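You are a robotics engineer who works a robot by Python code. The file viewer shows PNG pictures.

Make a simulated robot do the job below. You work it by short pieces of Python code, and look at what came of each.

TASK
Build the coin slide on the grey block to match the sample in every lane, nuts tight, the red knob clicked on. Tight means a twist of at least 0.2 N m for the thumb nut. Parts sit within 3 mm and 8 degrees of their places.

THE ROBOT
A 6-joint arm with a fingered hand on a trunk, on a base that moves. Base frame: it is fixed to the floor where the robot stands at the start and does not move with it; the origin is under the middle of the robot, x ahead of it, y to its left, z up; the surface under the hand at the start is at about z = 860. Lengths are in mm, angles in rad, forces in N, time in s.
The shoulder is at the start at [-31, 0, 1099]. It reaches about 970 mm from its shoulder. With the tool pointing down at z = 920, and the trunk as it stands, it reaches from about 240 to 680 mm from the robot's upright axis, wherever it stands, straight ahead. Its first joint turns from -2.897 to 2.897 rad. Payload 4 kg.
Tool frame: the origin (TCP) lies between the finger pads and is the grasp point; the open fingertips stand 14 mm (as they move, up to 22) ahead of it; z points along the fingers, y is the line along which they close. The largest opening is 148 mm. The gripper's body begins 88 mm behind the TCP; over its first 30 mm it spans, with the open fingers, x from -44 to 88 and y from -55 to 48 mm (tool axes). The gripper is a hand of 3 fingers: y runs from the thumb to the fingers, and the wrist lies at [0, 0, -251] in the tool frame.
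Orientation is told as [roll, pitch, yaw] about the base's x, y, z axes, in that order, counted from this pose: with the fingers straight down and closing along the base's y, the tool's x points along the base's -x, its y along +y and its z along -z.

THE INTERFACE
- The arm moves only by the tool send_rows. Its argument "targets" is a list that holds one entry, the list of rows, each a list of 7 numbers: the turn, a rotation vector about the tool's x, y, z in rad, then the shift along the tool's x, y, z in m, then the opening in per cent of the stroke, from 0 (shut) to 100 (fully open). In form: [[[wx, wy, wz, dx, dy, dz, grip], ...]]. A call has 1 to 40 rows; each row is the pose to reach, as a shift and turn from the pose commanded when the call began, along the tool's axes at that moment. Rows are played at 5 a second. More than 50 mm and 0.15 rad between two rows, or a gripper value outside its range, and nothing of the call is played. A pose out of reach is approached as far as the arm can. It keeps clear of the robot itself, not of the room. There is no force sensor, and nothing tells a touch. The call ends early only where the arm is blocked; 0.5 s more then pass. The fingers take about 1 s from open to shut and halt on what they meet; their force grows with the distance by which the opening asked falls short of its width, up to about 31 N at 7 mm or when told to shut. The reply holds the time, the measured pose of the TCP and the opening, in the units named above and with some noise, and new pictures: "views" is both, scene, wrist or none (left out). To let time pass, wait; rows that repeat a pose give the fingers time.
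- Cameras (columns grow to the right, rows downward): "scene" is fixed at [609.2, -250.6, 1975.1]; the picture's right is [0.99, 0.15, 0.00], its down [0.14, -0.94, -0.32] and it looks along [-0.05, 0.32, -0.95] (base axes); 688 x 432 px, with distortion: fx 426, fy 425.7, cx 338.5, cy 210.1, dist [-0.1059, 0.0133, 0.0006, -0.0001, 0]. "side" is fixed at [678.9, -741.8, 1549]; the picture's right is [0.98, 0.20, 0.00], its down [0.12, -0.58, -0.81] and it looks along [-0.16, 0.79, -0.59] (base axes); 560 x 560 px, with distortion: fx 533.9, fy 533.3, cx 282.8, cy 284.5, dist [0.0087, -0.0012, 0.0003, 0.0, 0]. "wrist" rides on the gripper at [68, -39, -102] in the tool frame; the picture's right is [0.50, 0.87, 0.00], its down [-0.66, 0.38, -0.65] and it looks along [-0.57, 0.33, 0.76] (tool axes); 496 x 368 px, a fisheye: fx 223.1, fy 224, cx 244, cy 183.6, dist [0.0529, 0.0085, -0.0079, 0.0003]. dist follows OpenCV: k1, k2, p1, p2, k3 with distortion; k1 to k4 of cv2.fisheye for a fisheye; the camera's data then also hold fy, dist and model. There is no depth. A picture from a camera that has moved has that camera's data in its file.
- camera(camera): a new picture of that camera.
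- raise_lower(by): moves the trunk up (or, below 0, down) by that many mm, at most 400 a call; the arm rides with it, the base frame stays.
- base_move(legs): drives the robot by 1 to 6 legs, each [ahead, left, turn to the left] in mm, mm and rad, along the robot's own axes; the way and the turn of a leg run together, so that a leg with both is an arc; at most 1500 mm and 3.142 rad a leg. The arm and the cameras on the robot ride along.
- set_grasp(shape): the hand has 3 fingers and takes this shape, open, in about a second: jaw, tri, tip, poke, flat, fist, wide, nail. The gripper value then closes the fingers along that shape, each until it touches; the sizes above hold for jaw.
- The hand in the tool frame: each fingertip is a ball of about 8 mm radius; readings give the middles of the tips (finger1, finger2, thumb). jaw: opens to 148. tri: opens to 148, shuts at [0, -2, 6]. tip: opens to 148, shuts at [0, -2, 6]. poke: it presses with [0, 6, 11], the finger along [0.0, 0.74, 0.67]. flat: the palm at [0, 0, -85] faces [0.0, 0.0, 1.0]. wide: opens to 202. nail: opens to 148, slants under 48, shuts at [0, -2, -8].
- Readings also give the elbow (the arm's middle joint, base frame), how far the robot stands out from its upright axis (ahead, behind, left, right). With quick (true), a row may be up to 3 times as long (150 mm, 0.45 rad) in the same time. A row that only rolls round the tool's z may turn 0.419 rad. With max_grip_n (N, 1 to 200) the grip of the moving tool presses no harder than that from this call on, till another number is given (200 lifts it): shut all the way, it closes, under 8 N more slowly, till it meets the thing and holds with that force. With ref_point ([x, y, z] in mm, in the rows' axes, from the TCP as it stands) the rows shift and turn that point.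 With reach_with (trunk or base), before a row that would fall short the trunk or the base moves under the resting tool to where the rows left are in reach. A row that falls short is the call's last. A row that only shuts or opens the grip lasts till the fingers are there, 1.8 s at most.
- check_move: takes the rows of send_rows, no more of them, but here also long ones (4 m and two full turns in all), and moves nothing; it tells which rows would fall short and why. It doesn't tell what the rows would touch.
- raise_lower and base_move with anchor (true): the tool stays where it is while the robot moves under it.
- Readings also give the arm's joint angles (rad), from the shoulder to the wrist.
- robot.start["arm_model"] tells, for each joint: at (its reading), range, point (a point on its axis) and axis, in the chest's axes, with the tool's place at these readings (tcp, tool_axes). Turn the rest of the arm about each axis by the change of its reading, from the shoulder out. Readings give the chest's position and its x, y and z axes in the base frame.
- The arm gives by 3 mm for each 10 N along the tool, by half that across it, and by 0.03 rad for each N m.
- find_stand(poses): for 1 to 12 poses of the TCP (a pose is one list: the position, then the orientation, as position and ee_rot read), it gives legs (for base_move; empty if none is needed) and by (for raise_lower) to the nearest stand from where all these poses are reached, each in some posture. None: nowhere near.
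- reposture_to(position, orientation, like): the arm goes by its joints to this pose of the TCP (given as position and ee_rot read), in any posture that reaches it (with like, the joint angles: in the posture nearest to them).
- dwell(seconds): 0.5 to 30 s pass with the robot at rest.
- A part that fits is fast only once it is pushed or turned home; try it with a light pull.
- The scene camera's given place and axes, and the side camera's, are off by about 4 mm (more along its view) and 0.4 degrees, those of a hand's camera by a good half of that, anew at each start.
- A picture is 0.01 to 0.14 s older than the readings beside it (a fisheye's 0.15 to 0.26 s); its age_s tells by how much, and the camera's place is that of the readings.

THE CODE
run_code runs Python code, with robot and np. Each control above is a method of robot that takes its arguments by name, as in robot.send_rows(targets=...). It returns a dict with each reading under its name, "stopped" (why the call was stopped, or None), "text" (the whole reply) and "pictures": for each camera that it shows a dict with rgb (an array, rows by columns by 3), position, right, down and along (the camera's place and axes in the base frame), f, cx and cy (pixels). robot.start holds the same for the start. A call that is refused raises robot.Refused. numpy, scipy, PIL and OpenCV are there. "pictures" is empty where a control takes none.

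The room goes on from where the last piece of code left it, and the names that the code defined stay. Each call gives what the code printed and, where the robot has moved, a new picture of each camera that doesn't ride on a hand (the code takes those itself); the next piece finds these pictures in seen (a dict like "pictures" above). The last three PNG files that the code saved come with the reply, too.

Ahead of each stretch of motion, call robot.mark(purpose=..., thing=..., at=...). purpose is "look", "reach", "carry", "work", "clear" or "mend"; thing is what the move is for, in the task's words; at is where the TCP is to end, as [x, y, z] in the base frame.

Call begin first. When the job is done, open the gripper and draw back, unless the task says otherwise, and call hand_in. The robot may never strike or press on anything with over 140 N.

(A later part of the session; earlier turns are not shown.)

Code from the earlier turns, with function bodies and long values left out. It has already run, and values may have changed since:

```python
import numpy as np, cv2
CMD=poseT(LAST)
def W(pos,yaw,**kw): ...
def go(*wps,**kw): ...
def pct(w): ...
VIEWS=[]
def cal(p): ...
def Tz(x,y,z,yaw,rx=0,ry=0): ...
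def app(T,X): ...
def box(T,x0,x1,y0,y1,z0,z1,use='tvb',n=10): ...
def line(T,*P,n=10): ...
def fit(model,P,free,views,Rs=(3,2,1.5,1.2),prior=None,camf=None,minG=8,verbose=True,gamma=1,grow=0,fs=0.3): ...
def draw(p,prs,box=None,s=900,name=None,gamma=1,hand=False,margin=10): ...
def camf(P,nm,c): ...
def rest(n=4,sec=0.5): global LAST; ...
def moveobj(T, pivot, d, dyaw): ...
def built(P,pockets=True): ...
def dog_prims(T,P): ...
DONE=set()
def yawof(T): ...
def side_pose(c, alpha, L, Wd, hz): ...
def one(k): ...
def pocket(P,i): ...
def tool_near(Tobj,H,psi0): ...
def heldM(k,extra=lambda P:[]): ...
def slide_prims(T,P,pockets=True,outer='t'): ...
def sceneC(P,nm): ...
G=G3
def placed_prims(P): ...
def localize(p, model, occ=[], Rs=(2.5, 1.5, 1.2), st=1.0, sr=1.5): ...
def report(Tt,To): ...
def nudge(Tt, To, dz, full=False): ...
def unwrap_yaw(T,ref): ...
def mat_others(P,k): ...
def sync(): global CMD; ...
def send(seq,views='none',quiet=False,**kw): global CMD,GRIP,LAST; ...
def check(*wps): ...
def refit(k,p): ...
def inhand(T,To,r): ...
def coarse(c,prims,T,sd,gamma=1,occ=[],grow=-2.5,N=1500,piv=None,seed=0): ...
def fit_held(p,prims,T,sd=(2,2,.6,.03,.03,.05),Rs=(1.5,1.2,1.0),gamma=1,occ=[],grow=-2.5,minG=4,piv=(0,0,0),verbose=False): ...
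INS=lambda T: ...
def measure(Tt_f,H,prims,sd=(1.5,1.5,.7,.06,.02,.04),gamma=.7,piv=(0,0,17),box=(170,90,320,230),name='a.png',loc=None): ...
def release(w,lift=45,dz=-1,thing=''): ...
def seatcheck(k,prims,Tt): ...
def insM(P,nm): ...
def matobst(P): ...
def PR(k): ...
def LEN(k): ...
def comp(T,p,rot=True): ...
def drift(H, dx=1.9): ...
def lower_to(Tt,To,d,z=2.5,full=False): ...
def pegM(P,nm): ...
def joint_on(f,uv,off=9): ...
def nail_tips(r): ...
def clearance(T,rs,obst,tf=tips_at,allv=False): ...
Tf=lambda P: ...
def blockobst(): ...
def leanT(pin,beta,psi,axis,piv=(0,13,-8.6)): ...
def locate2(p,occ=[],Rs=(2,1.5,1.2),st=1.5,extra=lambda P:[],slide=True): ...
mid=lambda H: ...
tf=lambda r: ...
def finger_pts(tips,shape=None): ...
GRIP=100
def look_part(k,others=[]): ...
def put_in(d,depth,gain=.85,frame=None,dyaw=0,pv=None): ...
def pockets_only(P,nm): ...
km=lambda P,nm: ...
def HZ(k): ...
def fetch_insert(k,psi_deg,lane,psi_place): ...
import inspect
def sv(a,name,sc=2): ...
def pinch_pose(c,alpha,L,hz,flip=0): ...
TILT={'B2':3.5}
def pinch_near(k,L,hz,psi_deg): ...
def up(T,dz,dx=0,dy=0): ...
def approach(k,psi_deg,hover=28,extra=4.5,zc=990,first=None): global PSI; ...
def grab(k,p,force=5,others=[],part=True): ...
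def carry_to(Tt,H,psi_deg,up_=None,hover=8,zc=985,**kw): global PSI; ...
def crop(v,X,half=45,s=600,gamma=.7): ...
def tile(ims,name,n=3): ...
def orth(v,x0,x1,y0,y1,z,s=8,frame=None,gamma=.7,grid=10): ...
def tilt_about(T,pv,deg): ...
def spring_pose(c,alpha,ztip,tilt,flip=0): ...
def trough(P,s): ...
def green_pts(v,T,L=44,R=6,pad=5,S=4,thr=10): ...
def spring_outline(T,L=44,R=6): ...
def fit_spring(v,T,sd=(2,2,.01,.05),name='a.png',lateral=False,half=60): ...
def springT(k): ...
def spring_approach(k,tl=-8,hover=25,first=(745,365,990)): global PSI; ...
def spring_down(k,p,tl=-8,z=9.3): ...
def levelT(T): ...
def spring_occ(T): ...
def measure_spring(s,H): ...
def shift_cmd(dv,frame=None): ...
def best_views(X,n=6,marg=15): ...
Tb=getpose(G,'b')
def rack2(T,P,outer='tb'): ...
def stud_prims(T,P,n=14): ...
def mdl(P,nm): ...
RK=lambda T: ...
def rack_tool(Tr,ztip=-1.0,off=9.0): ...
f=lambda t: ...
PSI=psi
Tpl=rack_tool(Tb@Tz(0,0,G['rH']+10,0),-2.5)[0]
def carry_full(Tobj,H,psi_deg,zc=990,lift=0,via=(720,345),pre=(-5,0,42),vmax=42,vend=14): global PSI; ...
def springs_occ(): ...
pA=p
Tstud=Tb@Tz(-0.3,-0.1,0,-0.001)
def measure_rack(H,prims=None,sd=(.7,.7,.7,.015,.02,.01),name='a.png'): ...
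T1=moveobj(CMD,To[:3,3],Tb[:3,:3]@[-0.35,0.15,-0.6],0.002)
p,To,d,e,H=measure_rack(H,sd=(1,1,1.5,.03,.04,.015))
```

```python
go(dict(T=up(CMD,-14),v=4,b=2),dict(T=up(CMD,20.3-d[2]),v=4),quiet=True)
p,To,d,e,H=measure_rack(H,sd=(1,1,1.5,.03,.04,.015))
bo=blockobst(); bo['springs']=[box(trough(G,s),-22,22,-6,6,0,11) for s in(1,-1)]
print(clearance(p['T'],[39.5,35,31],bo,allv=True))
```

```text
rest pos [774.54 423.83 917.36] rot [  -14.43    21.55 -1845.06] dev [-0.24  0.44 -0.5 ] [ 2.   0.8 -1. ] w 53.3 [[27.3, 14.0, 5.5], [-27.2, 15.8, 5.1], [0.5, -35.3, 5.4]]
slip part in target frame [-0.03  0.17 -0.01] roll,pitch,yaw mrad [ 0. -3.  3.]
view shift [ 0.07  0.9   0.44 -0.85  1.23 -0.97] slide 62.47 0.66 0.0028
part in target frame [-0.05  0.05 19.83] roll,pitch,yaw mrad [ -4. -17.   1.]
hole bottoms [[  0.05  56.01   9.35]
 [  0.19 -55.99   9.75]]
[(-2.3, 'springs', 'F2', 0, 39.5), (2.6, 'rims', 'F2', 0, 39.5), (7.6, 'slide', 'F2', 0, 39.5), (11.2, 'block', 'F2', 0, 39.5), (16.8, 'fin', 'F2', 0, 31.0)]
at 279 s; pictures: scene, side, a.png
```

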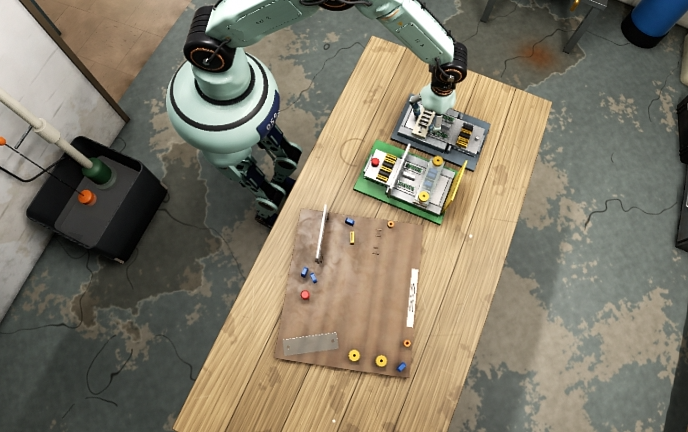

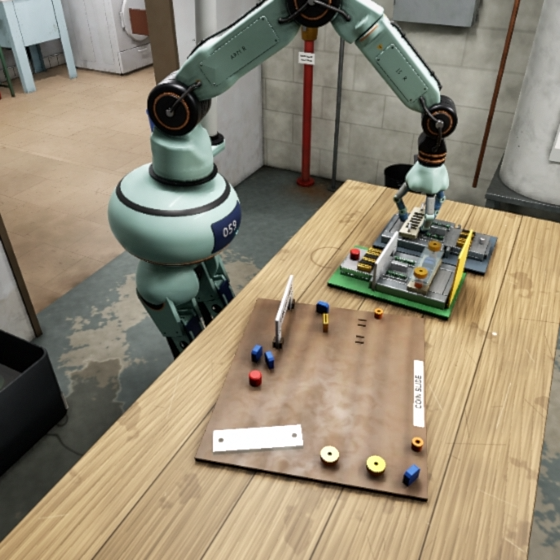

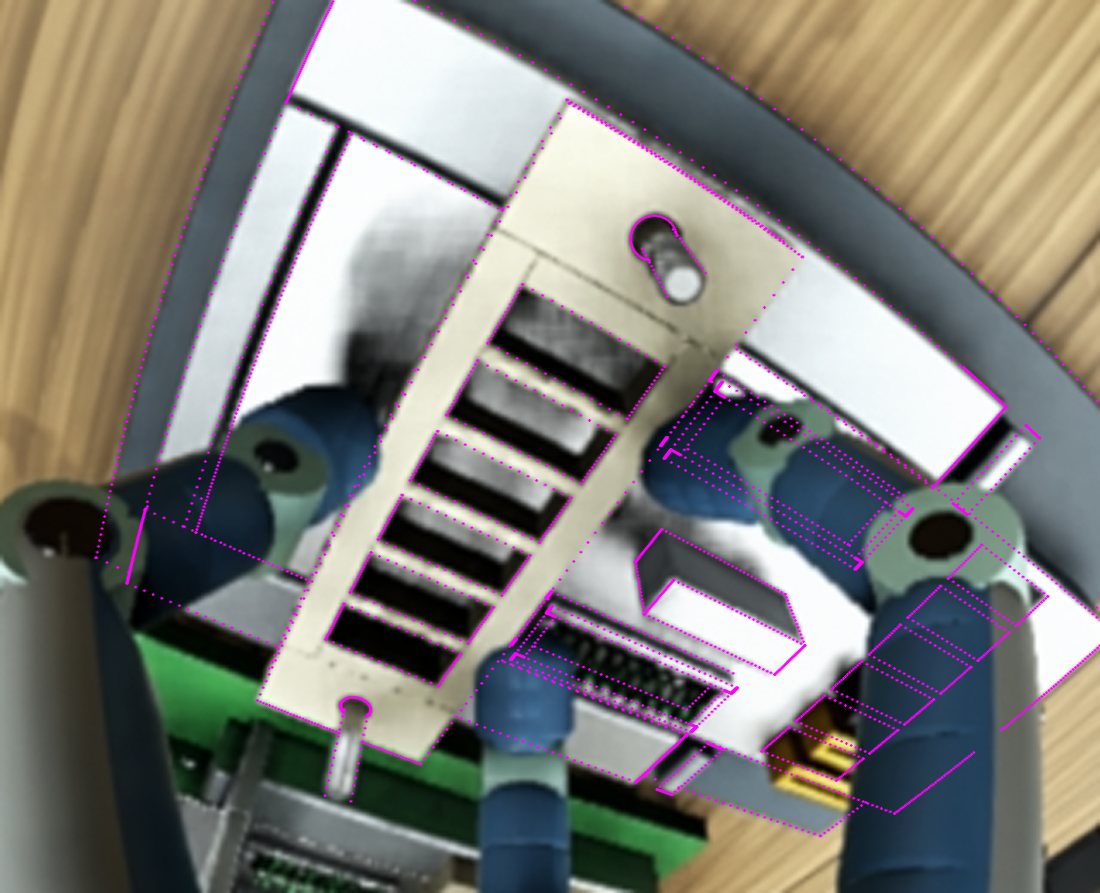

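```python
robot.mark(purpose='clear',thing='rack',at=(CMD[:3,3]+[0,0,50]).tolist())
T1=up(CMD,3.5); send([(T1,GRIP),(T1,pct(63))],quiet=True)
y0=unwrap_yaw(CMD,PSI); go(dict(T=up(T1,25),v=12,b=6),W(T1[:3,3]+[0,-3,52],y0,v=20),quiet=True)
Track=Tstud@Tz(0,0,G['rH'],0)
p0=rest(); p,u=locate2(p0,RK(Track)[:1]+springs_occ())
To=fit_held(p,RK,Track,sd=(1,1,1.5,.02,.02,.01),grow=0); report(Tstud,To)
draw(cal(p),RK(To)+built(G),(90,10,410,270),1100,'a.png',gamma=1.2)
```

```text
rest pos [773.73 420.81 973.04] rot [   -0.89     3.29 -1843.18] dev [-1.05  0.42 -0.32] [ 3.4 -0.   0.8] w 63.5 [[34.3, 19.9, 4.4], [-34.2, 19.6, 4.7], [-0.3, -39.3, 6.1]]
view shift [-0.27  0.66  0.43 -1.3   0.73 -1.97] slide 62.32 0.32 0.0022
part in target frame [ 0.27  0.71 12.53] roll,pitch,yaw mrad [-14.  10.  -3.]
at 282 s; pictures: scene, side, a.png
```

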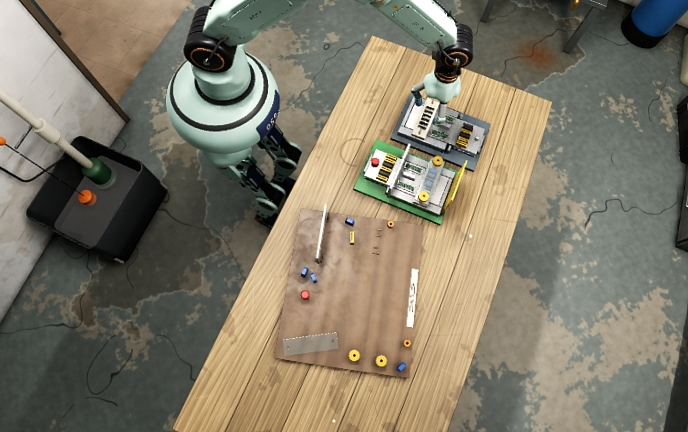

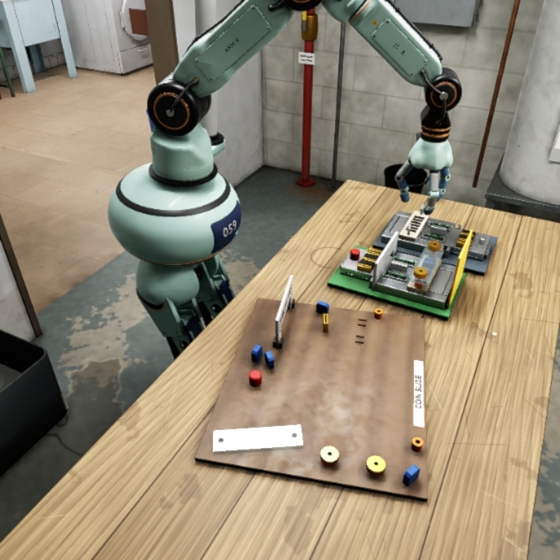

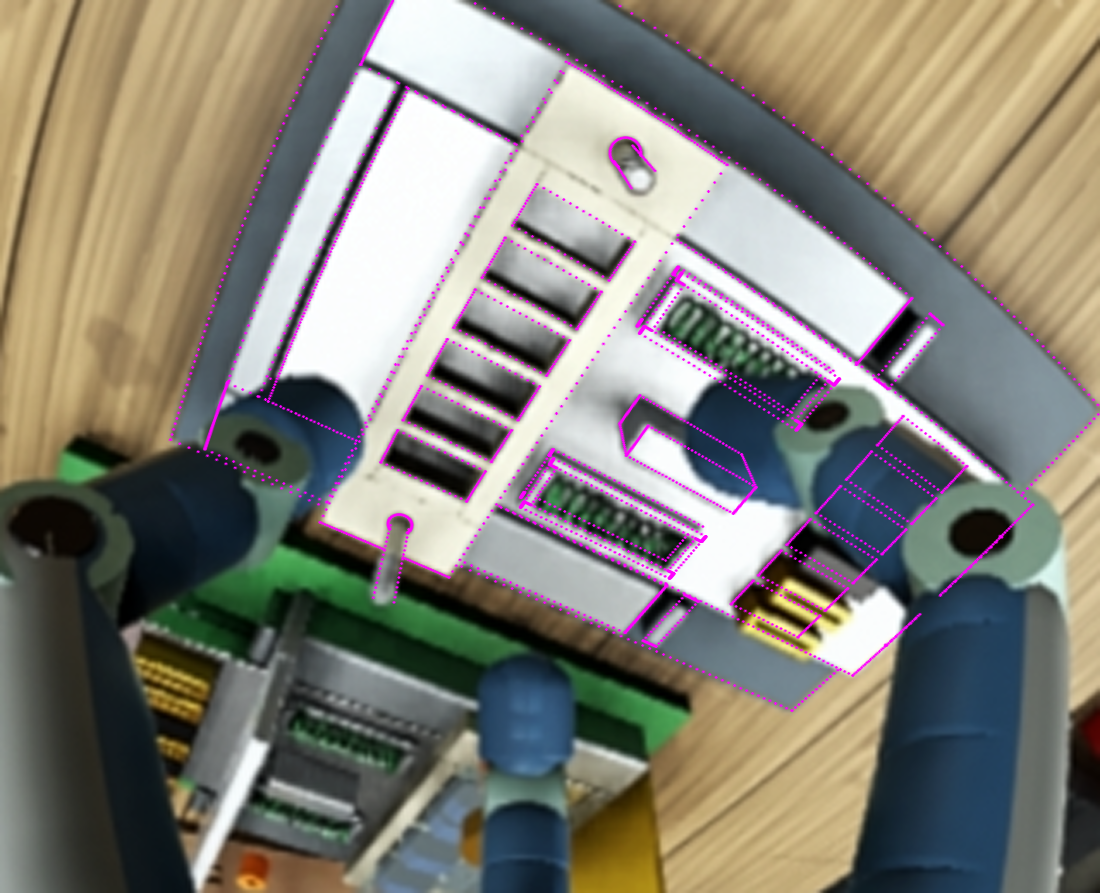

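```python
pR=p
TS=Tz(G['Sx'],G['Sy'],G['bz'],G['Sa'])
bv=best_views(app(TS,np.array([[0,-56,10.]]))[0],10); print(bv)
for z0 in(10,11,12,13):
    To=fit_held(pR,RK,Tstud@Tz(0,0,z0,0),sd=(.5,.5,1.5,.001,.001,.01),grow=0); report(Tstud,To)
tile([crop(VIEWS[i],app(TS,np.array([[0,-56,14.]]))[0],45,520,.6) for dd,i in bv[:6]],'a.png')
```

```text
[(84, 38), (85, 37), (193, 11), (196, 6), (198, 10), (204, 7), (205, 9), (210, 62), (215, 61), (216, 75)]
part in target frame [ 0.11  0.78 13.14] roll,pitch,yaw mrad [-0.  0. -0.]
part in target frame [ 0.11  0.79 13.17] roll,pitch,yaw mrad [-0.  0. -0.]
part in target frame [ 0.1  0.8 13.2] roll,pitch,yaw mrad [-0.  0. -0.]
part in target frame [ 0.09  0.81 13.23] roll,pitch,yaw mrad [-0.  0. -0.]
at 282 s; pictures: a.png
```

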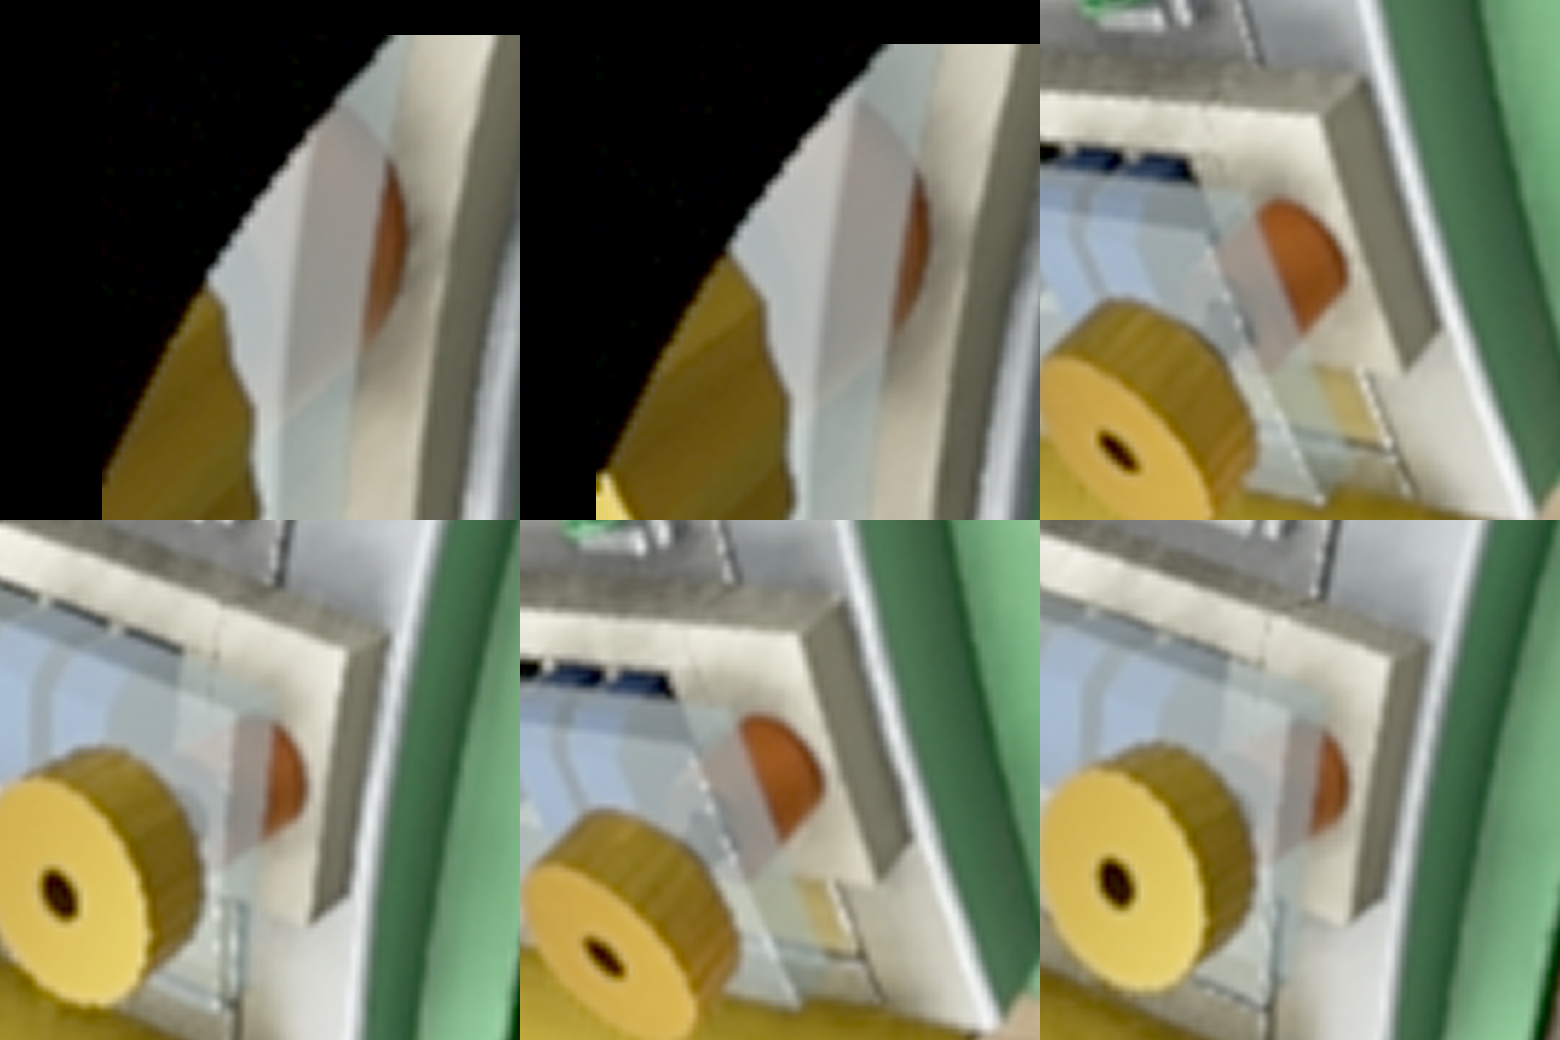

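```python
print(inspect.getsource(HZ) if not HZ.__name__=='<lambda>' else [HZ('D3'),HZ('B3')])
G['rkz']=12.0
Track=Tstud@Tz(0.1,0.4,G['rkz'],0)
def rpocket(i,T=None): return (Track if T is None else T)@Tz(0,(i-2.5)*14,0,0)
DOG=lambda T:dog_prims(T,G)
def dogs_in(lanes,T=None): return [q for i in lanes for q in DOG(rpocket(i,T)@Tz(0,0,-G['rkz'],0))]
def obst2(lanes):
    bo=blockobst(); bo['springs']=[box(trough(G,s),-22,22,-6,6,0,11.5) for s in(1,-1)]; bo['rack']=RK(Track)[:1]; bo['dogs']=dogs_in(lanes)
    bo['face']=[box(Tb,85.3,91.3,-72,72,-20,56)]
    return bo
def dog_tool(Tfoot,hz,tl,flip):
    T,psi,rc=pinch_pose(Tfoot[:2,3],np.arctan2(Tfoot[1,0],Tfoot[0,0]),G['dL'],Tfoot[2,3]+hz,flip)
    return tilt_about(T,Tfoot[:3,3]+[0,0,hz],tl),psi,rc
for lane,fl,others,tls in((5,0,[],(0,-6)),(0,1,[5],(0,-6)),(1,1,[5,0],(0,-6,-10)),(3,1,[5,0,1],(-20,-25)),(3,0,[5,0,1],(-20,-25))):
    for tl in tls:
        T,psi,rc=dog_tool(rpocket(lane)@Tz(0,0,-4.5,0),17.5,tl,fl)
        print(lane,np.degrees(psi).round(),tl,clearance(T,[rc+2.5,rc-2.5,rc-9],obst2(others),allv=True)[:4])
```

```text
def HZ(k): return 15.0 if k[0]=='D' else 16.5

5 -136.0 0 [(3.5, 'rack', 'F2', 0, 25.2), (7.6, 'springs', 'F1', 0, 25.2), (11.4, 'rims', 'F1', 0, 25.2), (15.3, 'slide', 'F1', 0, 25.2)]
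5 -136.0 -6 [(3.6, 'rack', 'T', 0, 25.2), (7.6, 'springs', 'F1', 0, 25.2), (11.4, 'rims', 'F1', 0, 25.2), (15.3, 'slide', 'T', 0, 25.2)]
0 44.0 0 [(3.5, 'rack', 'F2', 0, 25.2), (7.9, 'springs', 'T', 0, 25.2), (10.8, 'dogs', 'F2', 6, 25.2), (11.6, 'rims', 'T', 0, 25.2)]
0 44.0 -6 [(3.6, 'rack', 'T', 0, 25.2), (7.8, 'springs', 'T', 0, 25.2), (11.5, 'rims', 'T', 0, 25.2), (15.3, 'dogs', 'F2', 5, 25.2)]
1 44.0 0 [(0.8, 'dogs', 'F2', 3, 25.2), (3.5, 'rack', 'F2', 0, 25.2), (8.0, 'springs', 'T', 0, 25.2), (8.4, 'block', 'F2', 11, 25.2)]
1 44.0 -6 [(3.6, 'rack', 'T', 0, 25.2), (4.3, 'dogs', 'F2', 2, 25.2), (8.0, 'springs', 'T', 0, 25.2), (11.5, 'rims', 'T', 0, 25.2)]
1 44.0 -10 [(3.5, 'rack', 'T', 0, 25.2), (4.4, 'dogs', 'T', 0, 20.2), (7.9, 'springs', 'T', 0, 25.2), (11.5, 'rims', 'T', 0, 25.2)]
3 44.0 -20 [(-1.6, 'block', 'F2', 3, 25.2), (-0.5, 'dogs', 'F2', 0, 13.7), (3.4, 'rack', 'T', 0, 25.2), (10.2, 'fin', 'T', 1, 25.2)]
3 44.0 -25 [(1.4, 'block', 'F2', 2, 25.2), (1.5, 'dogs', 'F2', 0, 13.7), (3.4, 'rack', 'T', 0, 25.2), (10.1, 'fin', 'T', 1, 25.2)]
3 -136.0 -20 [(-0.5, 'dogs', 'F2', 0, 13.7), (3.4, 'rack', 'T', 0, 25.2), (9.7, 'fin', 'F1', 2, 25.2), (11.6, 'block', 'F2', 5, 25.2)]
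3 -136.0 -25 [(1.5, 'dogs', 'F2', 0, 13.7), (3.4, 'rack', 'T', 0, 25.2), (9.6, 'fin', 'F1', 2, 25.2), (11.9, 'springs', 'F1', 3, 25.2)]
at 282 s; pictures: none, as the robot has not moved
```

```python
def HZ(k): return 17.0 if k[0]=='D' else 16.5
TILT.update(D3=-6,D1=-6,D2=-6)
print(list(matobst(G)))
k='D3'; lane=5
Wp=approach(k,-137,extra=4.2,first=(735,340,993))
```

```text
['B3', 'D1', 'D2', 'D3', 'D4', 'F', 'R', 'O2']
D3 psi -137.2 clear [(4.2, 'B3', 'F2', 0, 16.2), (15.3, 'F', 'T', 18, 26.9), (56.2, 'O2', 'F1', 12, 26.9)]
rest pos [586.17  80.03 922.78] rot [   53.54   -87.4  -2392.89] dev [-0.12  2.24  1.13] [ 1.4 -3.1  3.4] w 38.9 [[22.8, 13.1, 6.4], [-22.9, 13.0, 5.7], [0.1, -27.3, 4.8]]
part in target frame [ 0.4  -0.66  0.13] roll,pitch,yaw mrad [-0.  0.  4.]
at 286 s; pictures: scene, side, a.png
```

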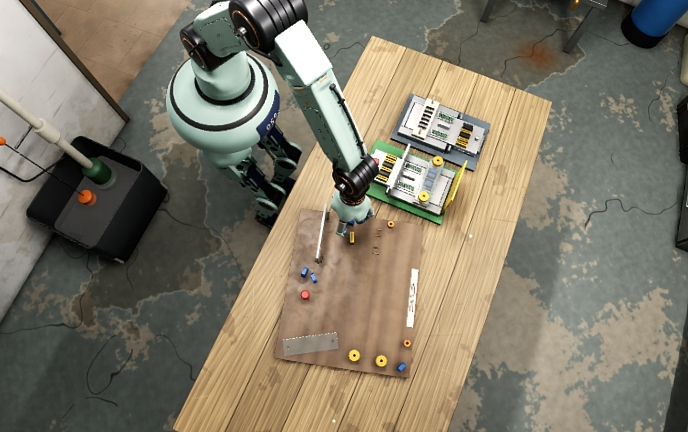

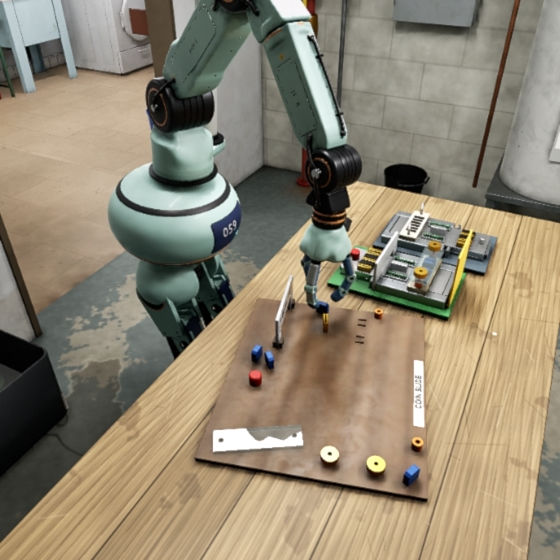

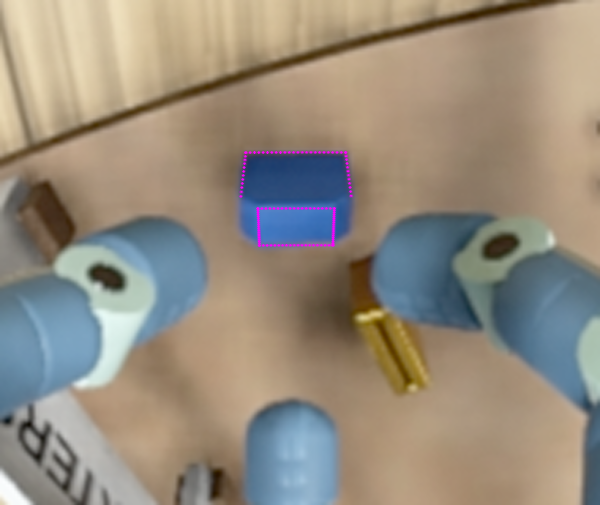

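```python
H=grab(k,Wp,others=mat_others(G,k))
Tpl=tool_near(rpocket(lane)@Tz(0,0,-7,0),H,np.radians(-136))[0]
robot.mark(purpose='carry',thing='blue dog',at=Tpl[:3,3].tolist())
carry_full(rpocket(lane)@Tz(0,0,14,0),H,-136,lift=36,via=(725,350),pre=(-4,0,36)); DONE.add(k)
LANES=[]
def measure_dog(lane,H,sd=(1.5,2,.7,.1,.02,.05),name='a.png'):
    global Track
    p=rest(); env=dogs_in(LANES)
    oc=[dict(q,use='') for q in DOG(p['T']@H)+env]
    p,u=locate2(p,oc+springs_occ(),extra=lambda P:RK(Track),slide=True)
    Trk=fit_held(p,RK,Track,sd=(1,1,.7,.002,.002,.004),occ=oc,grow=0); print('rack',end=' '); report(Track,Trk)
    To=fit_held(p,DOG,p['T']@H,sd=sd,gamma=.7,piv=(0,0,17),grow=-4,occ=env)
    print(' slip:',end=' '); report(p['T']@H,To); d,e=report(rpocket(lane,Trk),To); inhand(p['T'],To,p['r'])
    draw(cal(p),DOG(To)+RK(Trk),(165,60,325,240),900,name,gamma=.7)
    return p,To,d,e,Trk
p,To,d,e,Trk=measure_dog(lane,H)
```

```text
rest pos [586.    74.72 894.3 ] rot [   49.08   -94.45 -2392.48] dev [-0.64 -0.07  0.8 ] [1.4 2.  3.1] w 38.9 [[22.8, 13.1, 6.4], [-22.9, 13.0, 5.7], [0.1, -27.3, 4.8]]
grasp error [ 0.39  1.44 -0.16]
t 289.3 pos [587.1, 76.6, 895.0] dev [0.06 0.38 1.67] w 26.2 tips [[16.3, 11.3, 5.4], [-13.1, 8.1, 3.8], [0.0, -21.1, 4.6]]
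tips in part frame F1,F2,T [[17.9, -3.7, 17.9], [0.2, -27.1, 22.1], [-18.3, -1.2, 18.6]]
Traceback (most recent call last):
  File "code146", line 1, in <module>
    H=grab(k,Wp,others=mat_others(G,k))
  File "code107", line 13, in grab
    assert abs(tp[0,1])<3.5 and abs(tp[2,1])<3.5 and abs(abs(tp[0,0]-tp[2,0])-LEN(k)-14)<5
           ^^^^^^^^^^^^^^^^^^^^^^^^^^^^^^^^^^^^^^^^^^^^^^^^^^^^^^^^^^^^^^^^^^^^^^^^^^^^^^^
AssertionError
at 289 s; pictures: scene, side
```

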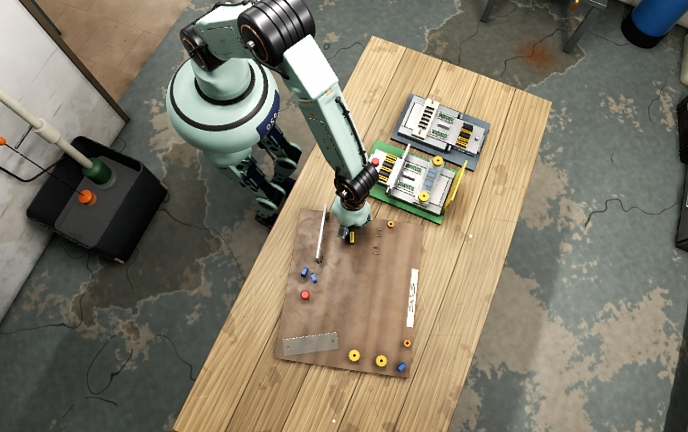

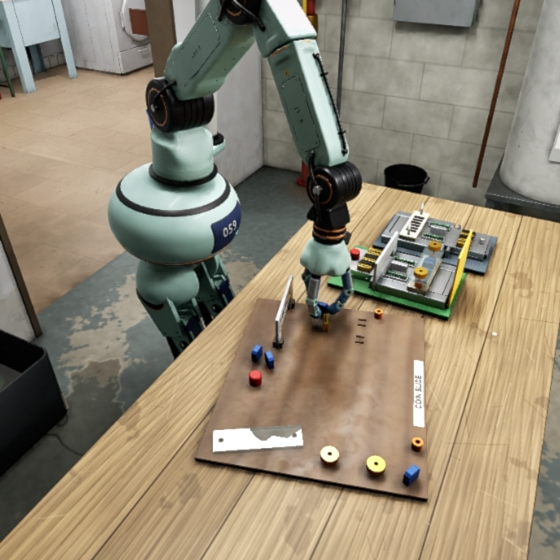

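```python
q2=rest(); T0_=Tz(G[k+'x'],G[k+'y'],G[k+'z'],G[k+'a'])
To=fit_held(q2,DOG,T0_,sd=(1.5,2,.5,.08,.02,.08),gamma=.7,grow=-4); report(T0_,To); inhand(q2['T'],To,q2['r'])
draw(cal(q2),DOG(To),(190,100,300,200),800,'a.png',gamma=.7)
```

```text
rest pos [586.92  76.75 894.79] rot [   49.35   -94.13 -2391.82] dev [-0.12  0.53  1.46] [1.4 1.6 3.8] w 25.5 [[15.5, 11.8, 4.6], [-10.9, 7.1, 3.3], [0.3, -19.8, 5.0]]
part in target frame [ 0.23 -4.94  0.19] roll,pitch,yaw mrad [-43.   1. -66.]
tips in part frame F1,F2,T [[18.1, 0.8, 19.8], [2.2, -20.7, 22.4], [-17.0, 1.1, 19.2]]
at 290 s; pictures: scene, side, a.png
```

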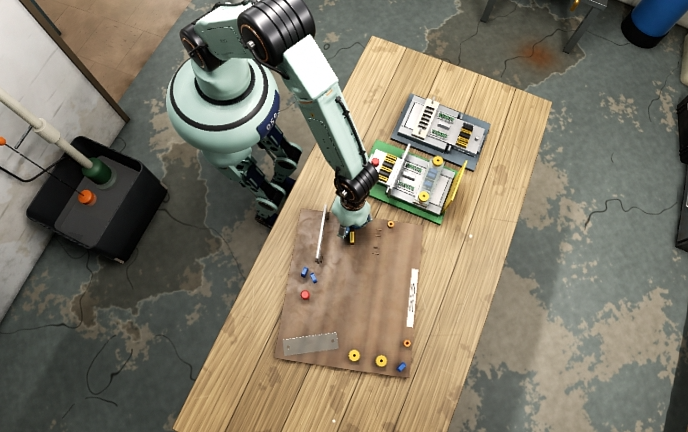

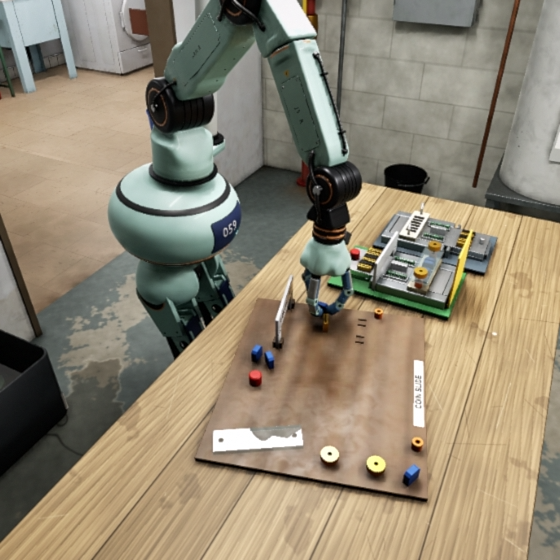

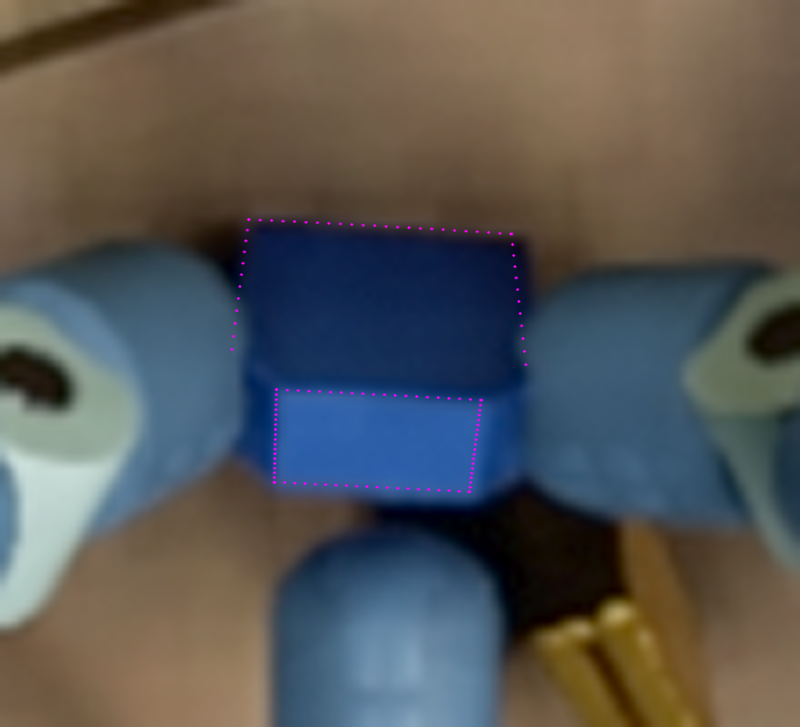

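```python
vi=[i for i,v in enumerate(VIEWS) if 'T' in v][-3:]
P=dict(G); P.update(dL=24,dW=9.4,dH=25,dC=4,dD=3.5)
def dog_prims(T,P):
    l=P['dL']/2; w=P['dW']/2; h=P['dH']; c=P['dC']; d=P['dD']
    return [box(T,-l,l,-w,w,0,h-d,'vb',6),box(T,-l+c,l-c,-w,w,0,h,'t',5)]
def dog_all(T,P):
    l=P['dL']/2; w=P['dW']/2; h=P['dH']; c=P['dC']; d=P['dD']
    o=dog_prims(T,P)
    for s in(-1,1):
        o+=[line(T,(s*(l-c),w,h),(s*l,w,h-d),n=4),line(T,(s*(l-c),-w,h),(s*l,-w,h-d),n=4),line(T,(s*l,-w,h-d),(s*l,w,h-d),n=5)]
    return o
vs={'WV%d'%i:VIEWS[i] for i in vi[:2]}
f=dict(D3x=1,D3y=1,D3a=.02,D3z=.5,dL=.6,dW=.4,dH=.7,dC=1,dD=1.5); pr={}
for n in vs:
    for i in range(6): P['%s_%d'%(n,i)]=0; f['%s_%d'%(n,i)]=.6 if i<3 else 1; pr['%s_%d'%(n,i)]=0
P=fit(lambda P,nm:dog_all(Tz(P['D3x'],P['D3y'],P['D3z'],P['D3a']),P),P,f,vs,Rs=(2,1.5,1.2),camf=camf,prior=pr,verbose=False,gamma=.6,minG=3,grow=-1)
print({k_:round(float(P[k_]),2) for k_ in f if k_[0]!='W'})
draw(camf(P,'WV%d'%vi[1],VIEWS[vi[1]]),dog_all(Tz(P['D3x'],P['D3y'],P['D3z'],P['D3a']),P),(200,100,290,190),800,'a.png',gamma=.5)
bv=best_views([G['D1x'],G['D1y'],880],4); print(bv)
tile([crop(VIEWS[i],[G['D1x'],G['D1y'],882],40,400,.5) for dd,i in bv]+[crop(VIEWS[i],[G['D2x'],G['D2y'],882],40,400,.5) for dd,i in bv],'b.png',4)
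```

```text
{'D3x': 589.68, 'D3y': 87.36, 'D3a': -0.28, 'D3z': 869.5, 'dL': 24.09, 'dW': 9.73, 'dH': 23.66, 'dC': 3.91, 'dD': 4.39}
[(119, 21), (120, 22), (149, 20), (163, 23)]
at 290 s; pictures: a.png, b.png
```

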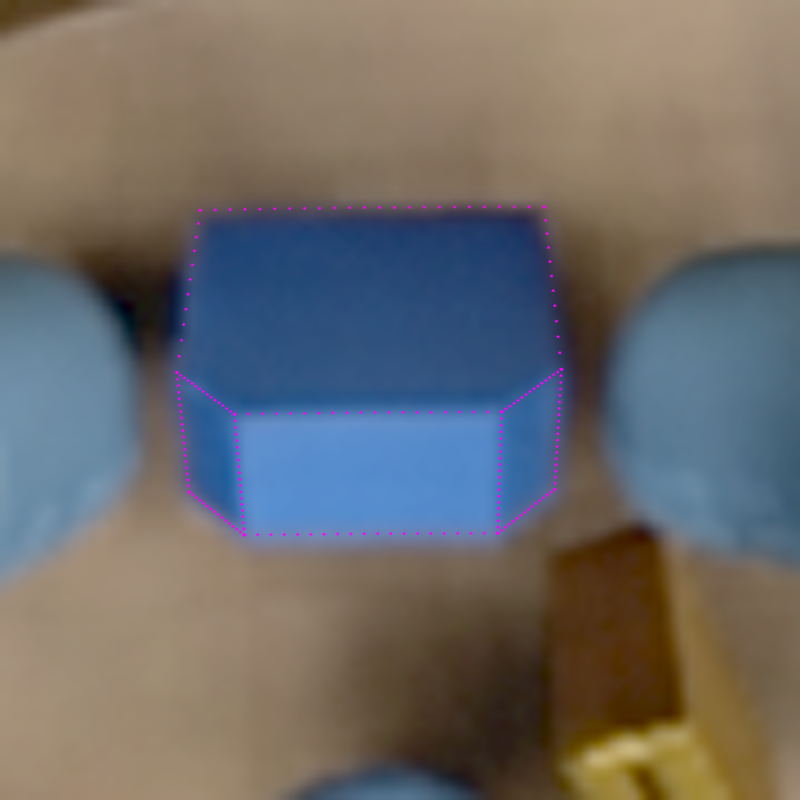

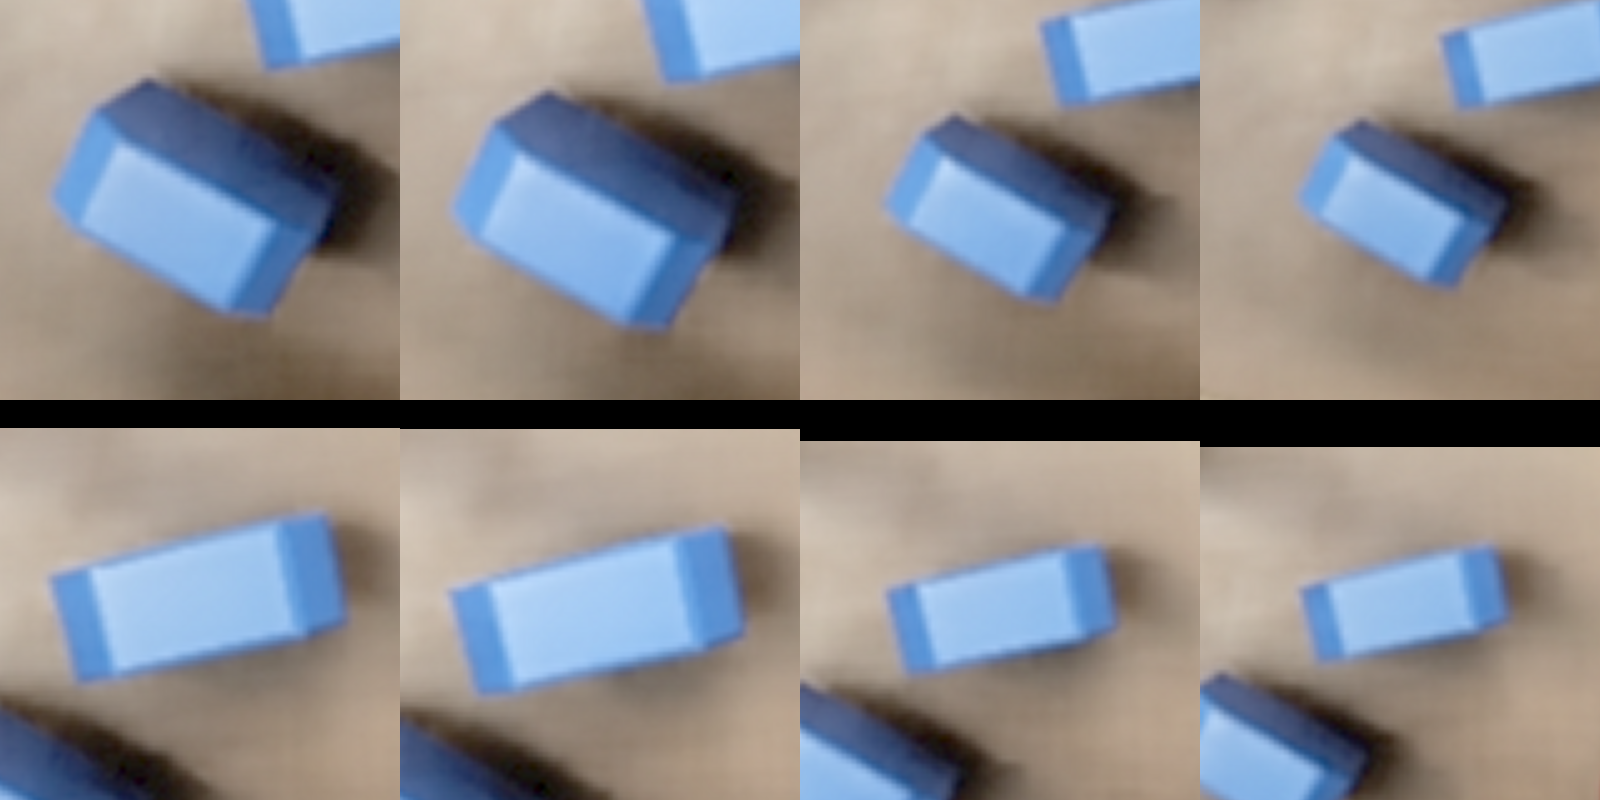

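```python
G.update(dL=24.05,dW=9.55,dH=24.0,dC=3.95,dD=4.1)
DOG=lambda T:dog_all(T,G)
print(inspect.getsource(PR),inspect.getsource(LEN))
To=fit_held(q2,DOG,To,sd=(1,1,.5,.05,.02,.04),gamma=.6,grow=-4,minG=3); report(T0_,To); inhand(q2['T'],To,q2['r'])
H=np.linalg.inv(q2['T'])@To@Tz(0,0,17,0)@Tz(0,0,0,0,-report(T0_,To)[1][0]*.5,0)@Tz(0,0,-17,0)
Tpl=tool_near(rpocket(lane)@Tz(0,0,-7,0),H,np.radians(-136))[0]
robot.mark(purpose='carry',thing='blue dog',at=Tpl[:3,3].tolist())
carry_full(rpocket(lane)@Tz(0,0,14,0),H,-136,lift=36,via=(725,350),pre=(-4,0,36)); DONE.add(k)
LANES=[]
def measure_dog(lane,H,sd=(1.5,2,.7,.1,.02,.05),name='a.png'):
    p=rest(); env=dogs_in(LANES)
    oc=[dict(q,use='') for q in DOG(p['T']@H)+env if q['k']=='box']
    p,u=locate2(p,oc+springs_occ(),extra=lambda P:RK(Track),slide=True)
    Trk=fit_held(p,RK,Track,sd=(1,1,.7,.002,.002,.004),occ=oc,grow=0); print('rack',end=' '); report(Track,Trk)
    To=fit_held(p,DOG,p['T']@H,sd=sd,gamma=.6,piv=(0,0,17),grow=-4,occ=env,minG=3)
    print(' slip:',end=' '); report(p['T']@H,To); d,e=report(rpocket(lane,Trk),To); inhand(p['T'],To,p['r'])
    draw(cal(p),DOG(To)+RK(Trk),(165,60,325,240),900,name,gamma=.7)
    return p,To,d,e,Trk
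p,To,d,e,Trk=measure_dog(lane,H)
```

```text
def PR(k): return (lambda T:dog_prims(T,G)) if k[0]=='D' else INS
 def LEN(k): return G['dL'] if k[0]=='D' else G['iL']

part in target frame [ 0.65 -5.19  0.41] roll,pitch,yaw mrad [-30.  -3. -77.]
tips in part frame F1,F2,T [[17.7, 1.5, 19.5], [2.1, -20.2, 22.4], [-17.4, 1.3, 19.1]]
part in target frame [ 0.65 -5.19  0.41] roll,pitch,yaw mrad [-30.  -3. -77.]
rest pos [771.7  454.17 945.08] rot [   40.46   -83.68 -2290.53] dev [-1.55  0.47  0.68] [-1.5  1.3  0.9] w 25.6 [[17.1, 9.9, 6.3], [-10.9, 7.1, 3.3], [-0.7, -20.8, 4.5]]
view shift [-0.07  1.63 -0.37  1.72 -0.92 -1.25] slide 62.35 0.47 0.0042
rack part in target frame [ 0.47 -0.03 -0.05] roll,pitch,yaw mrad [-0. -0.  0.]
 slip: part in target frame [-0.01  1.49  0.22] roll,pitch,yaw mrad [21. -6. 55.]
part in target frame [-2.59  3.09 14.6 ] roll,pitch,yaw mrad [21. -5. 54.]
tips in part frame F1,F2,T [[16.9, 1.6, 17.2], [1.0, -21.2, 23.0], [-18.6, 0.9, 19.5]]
at 295 s; pictures: scene, side, a.png
```

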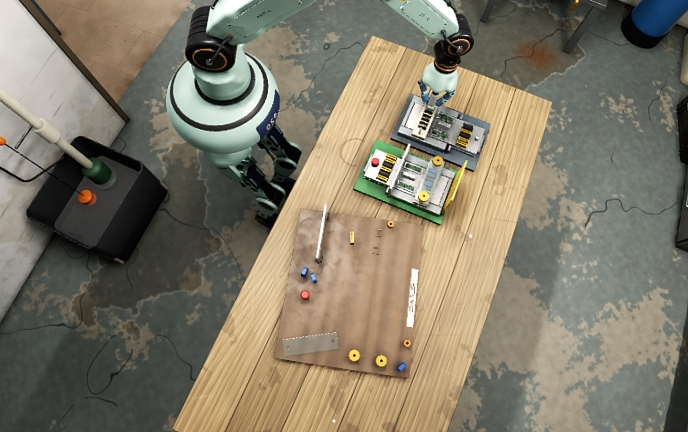

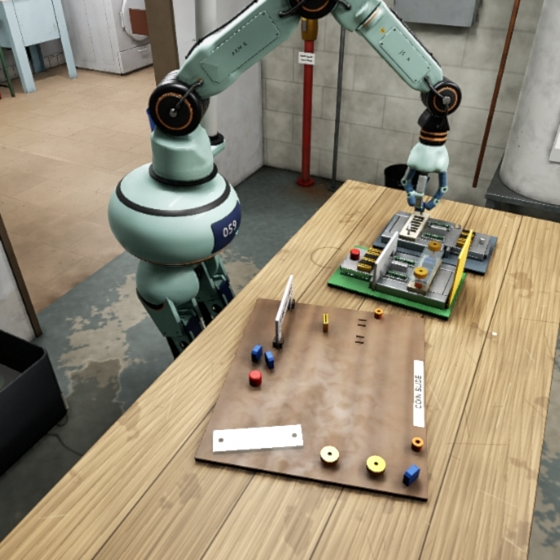

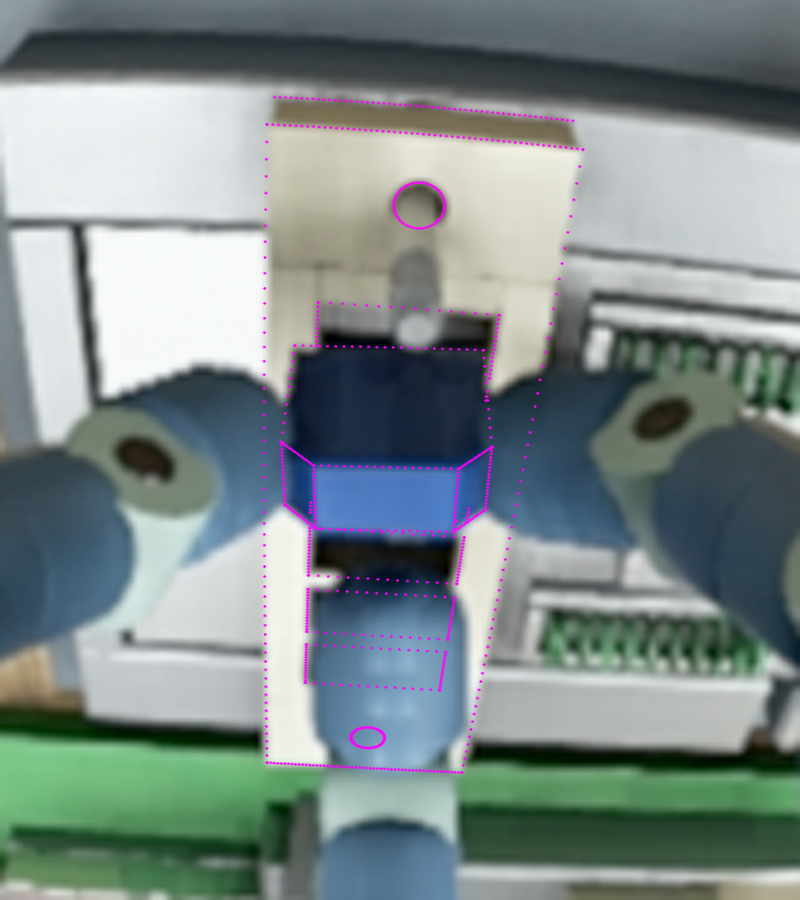

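```python
H=np.linalg.inv(p['T'])@To; lower_to(rpocket(lane,Trk)@Tz(0,-0.1,0,0),To,d,z=2.5)
p,To,d,e,Trk=measure_dog(lane,H,sd=(.7,.7,.5,.03,.015,.02))
```

```text
rest pos [774.19 450.82 933.13] rot [   41.03   -82.27 -2343.66] dev [-0.14  0.86  0.82] [-0.9 -0.   1.8] w 25.6 [[17.1, 9.9, 6.3], [-10.9, 7.1, 3.3], [-0.7, -20.8, 4.5]]
view shift [-0.2   0.77 -0.87  0.41  0.2  -2.36] slide 62.44 0.32 0.004
rack part in target frame [ 0.42 -0.15 -0.22] roll,pitch,yaw mrad [-0.  0. -2.]
 slip: part in target frame [-0.23 -0.53  0.08] roll,pitch,yaw mrad [-21.   7.   7.]
part in target frame [ 1.01 -0.73  2.38] roll,pitch,yaw mrad [-1.  1.  9.]
tips in part frame F1,F2,T [[17.0, 1.6, 17.3], [1.0, -21.1, 22.4], [-18.5, 1.1, 19.3]]
at 297 s; pictures: scene, side, a.png
```

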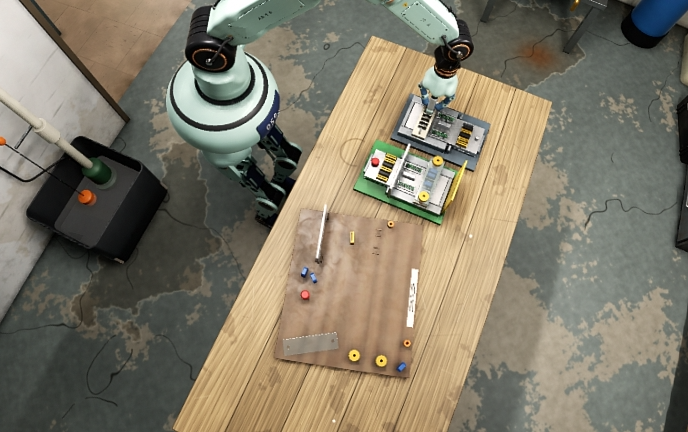

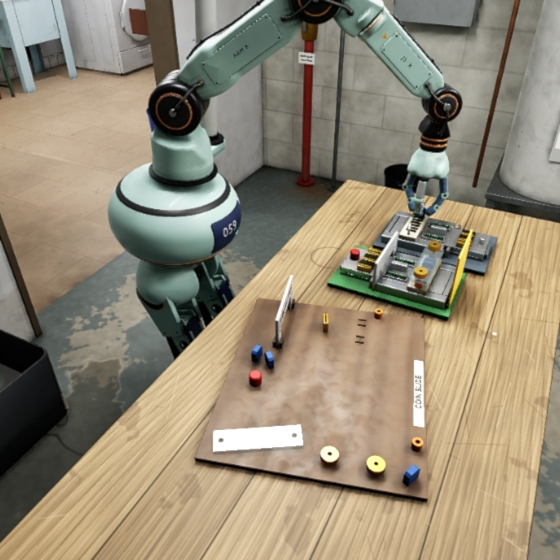

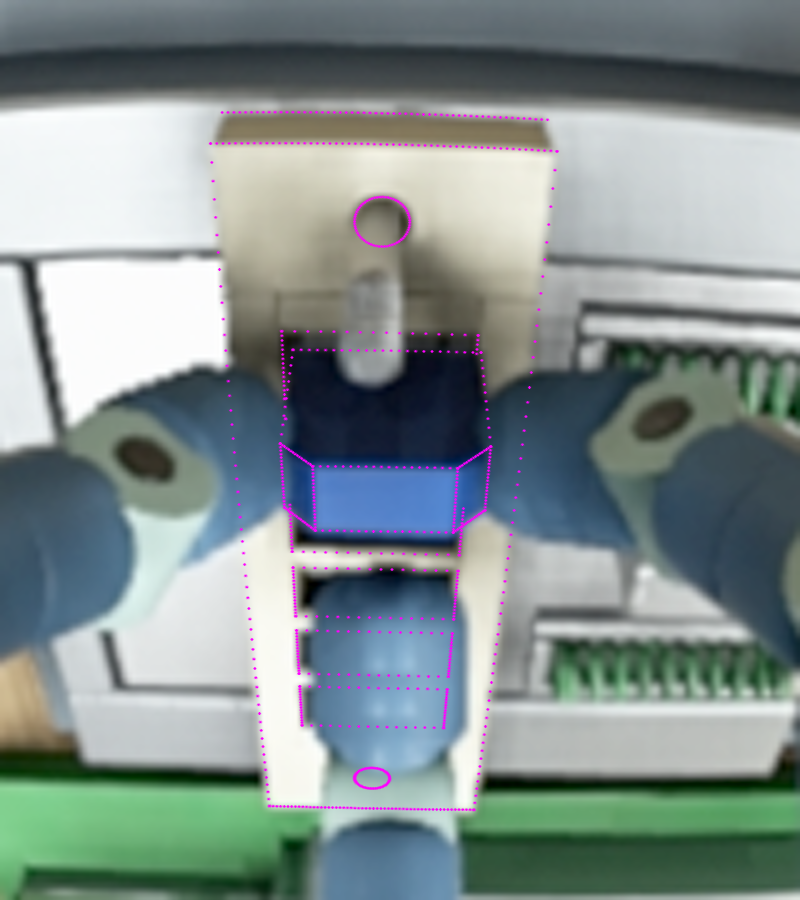

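```python
T1=moveobj(CMD,To[:3,3],Tb[:3,:3]@[-1.05,0.35,-0.5],-0.005)
go(dict(T=T1,v=1,b=.2),dict(T=up(T1,-8.6),v=2.2),quiet=True)
p,To,d,e,Trk=measure_dog(lane,H,sd=(.7,.7,1,.03,.02,.02))
```

```text
rest pos [773.21 451.72 924.18] rot [   40.29   -81.05 -2351.5 ] dev [-0.15  1.14  0.97] [ 0.5 -0.4 -1.1] w 25.4 [[16.0, 8.0, 4.1], [-10.9, 7.1, 3.3], [0.3, -17.7, 4.6]]
view shift [ 0.38  0.38 -0.64  0.54 -1.01 -3.23] slide 62.34 0.45 0.0024
rack part in target frame [ 0.37 -0.16 -0.24] roll,pitch,yaw mrad [-1.  0. -1.]
 slip: part in target frame [-1.25 -0.35  0.19] roll,pitch,yaw mrad [-19.   6.   9.]
part in target frame [-0.35 -0.1  -6.2 ] roll,pitch,yaw mrad [ 4. -1.  1.]
tips in part frame F1,F2,T [[15.8, 1.6, 19.4], [2.0, -21.3, 22.4], [-14.2, 0.4, 19.1]]
at 299 s; pictures: scene, side, a.png
```

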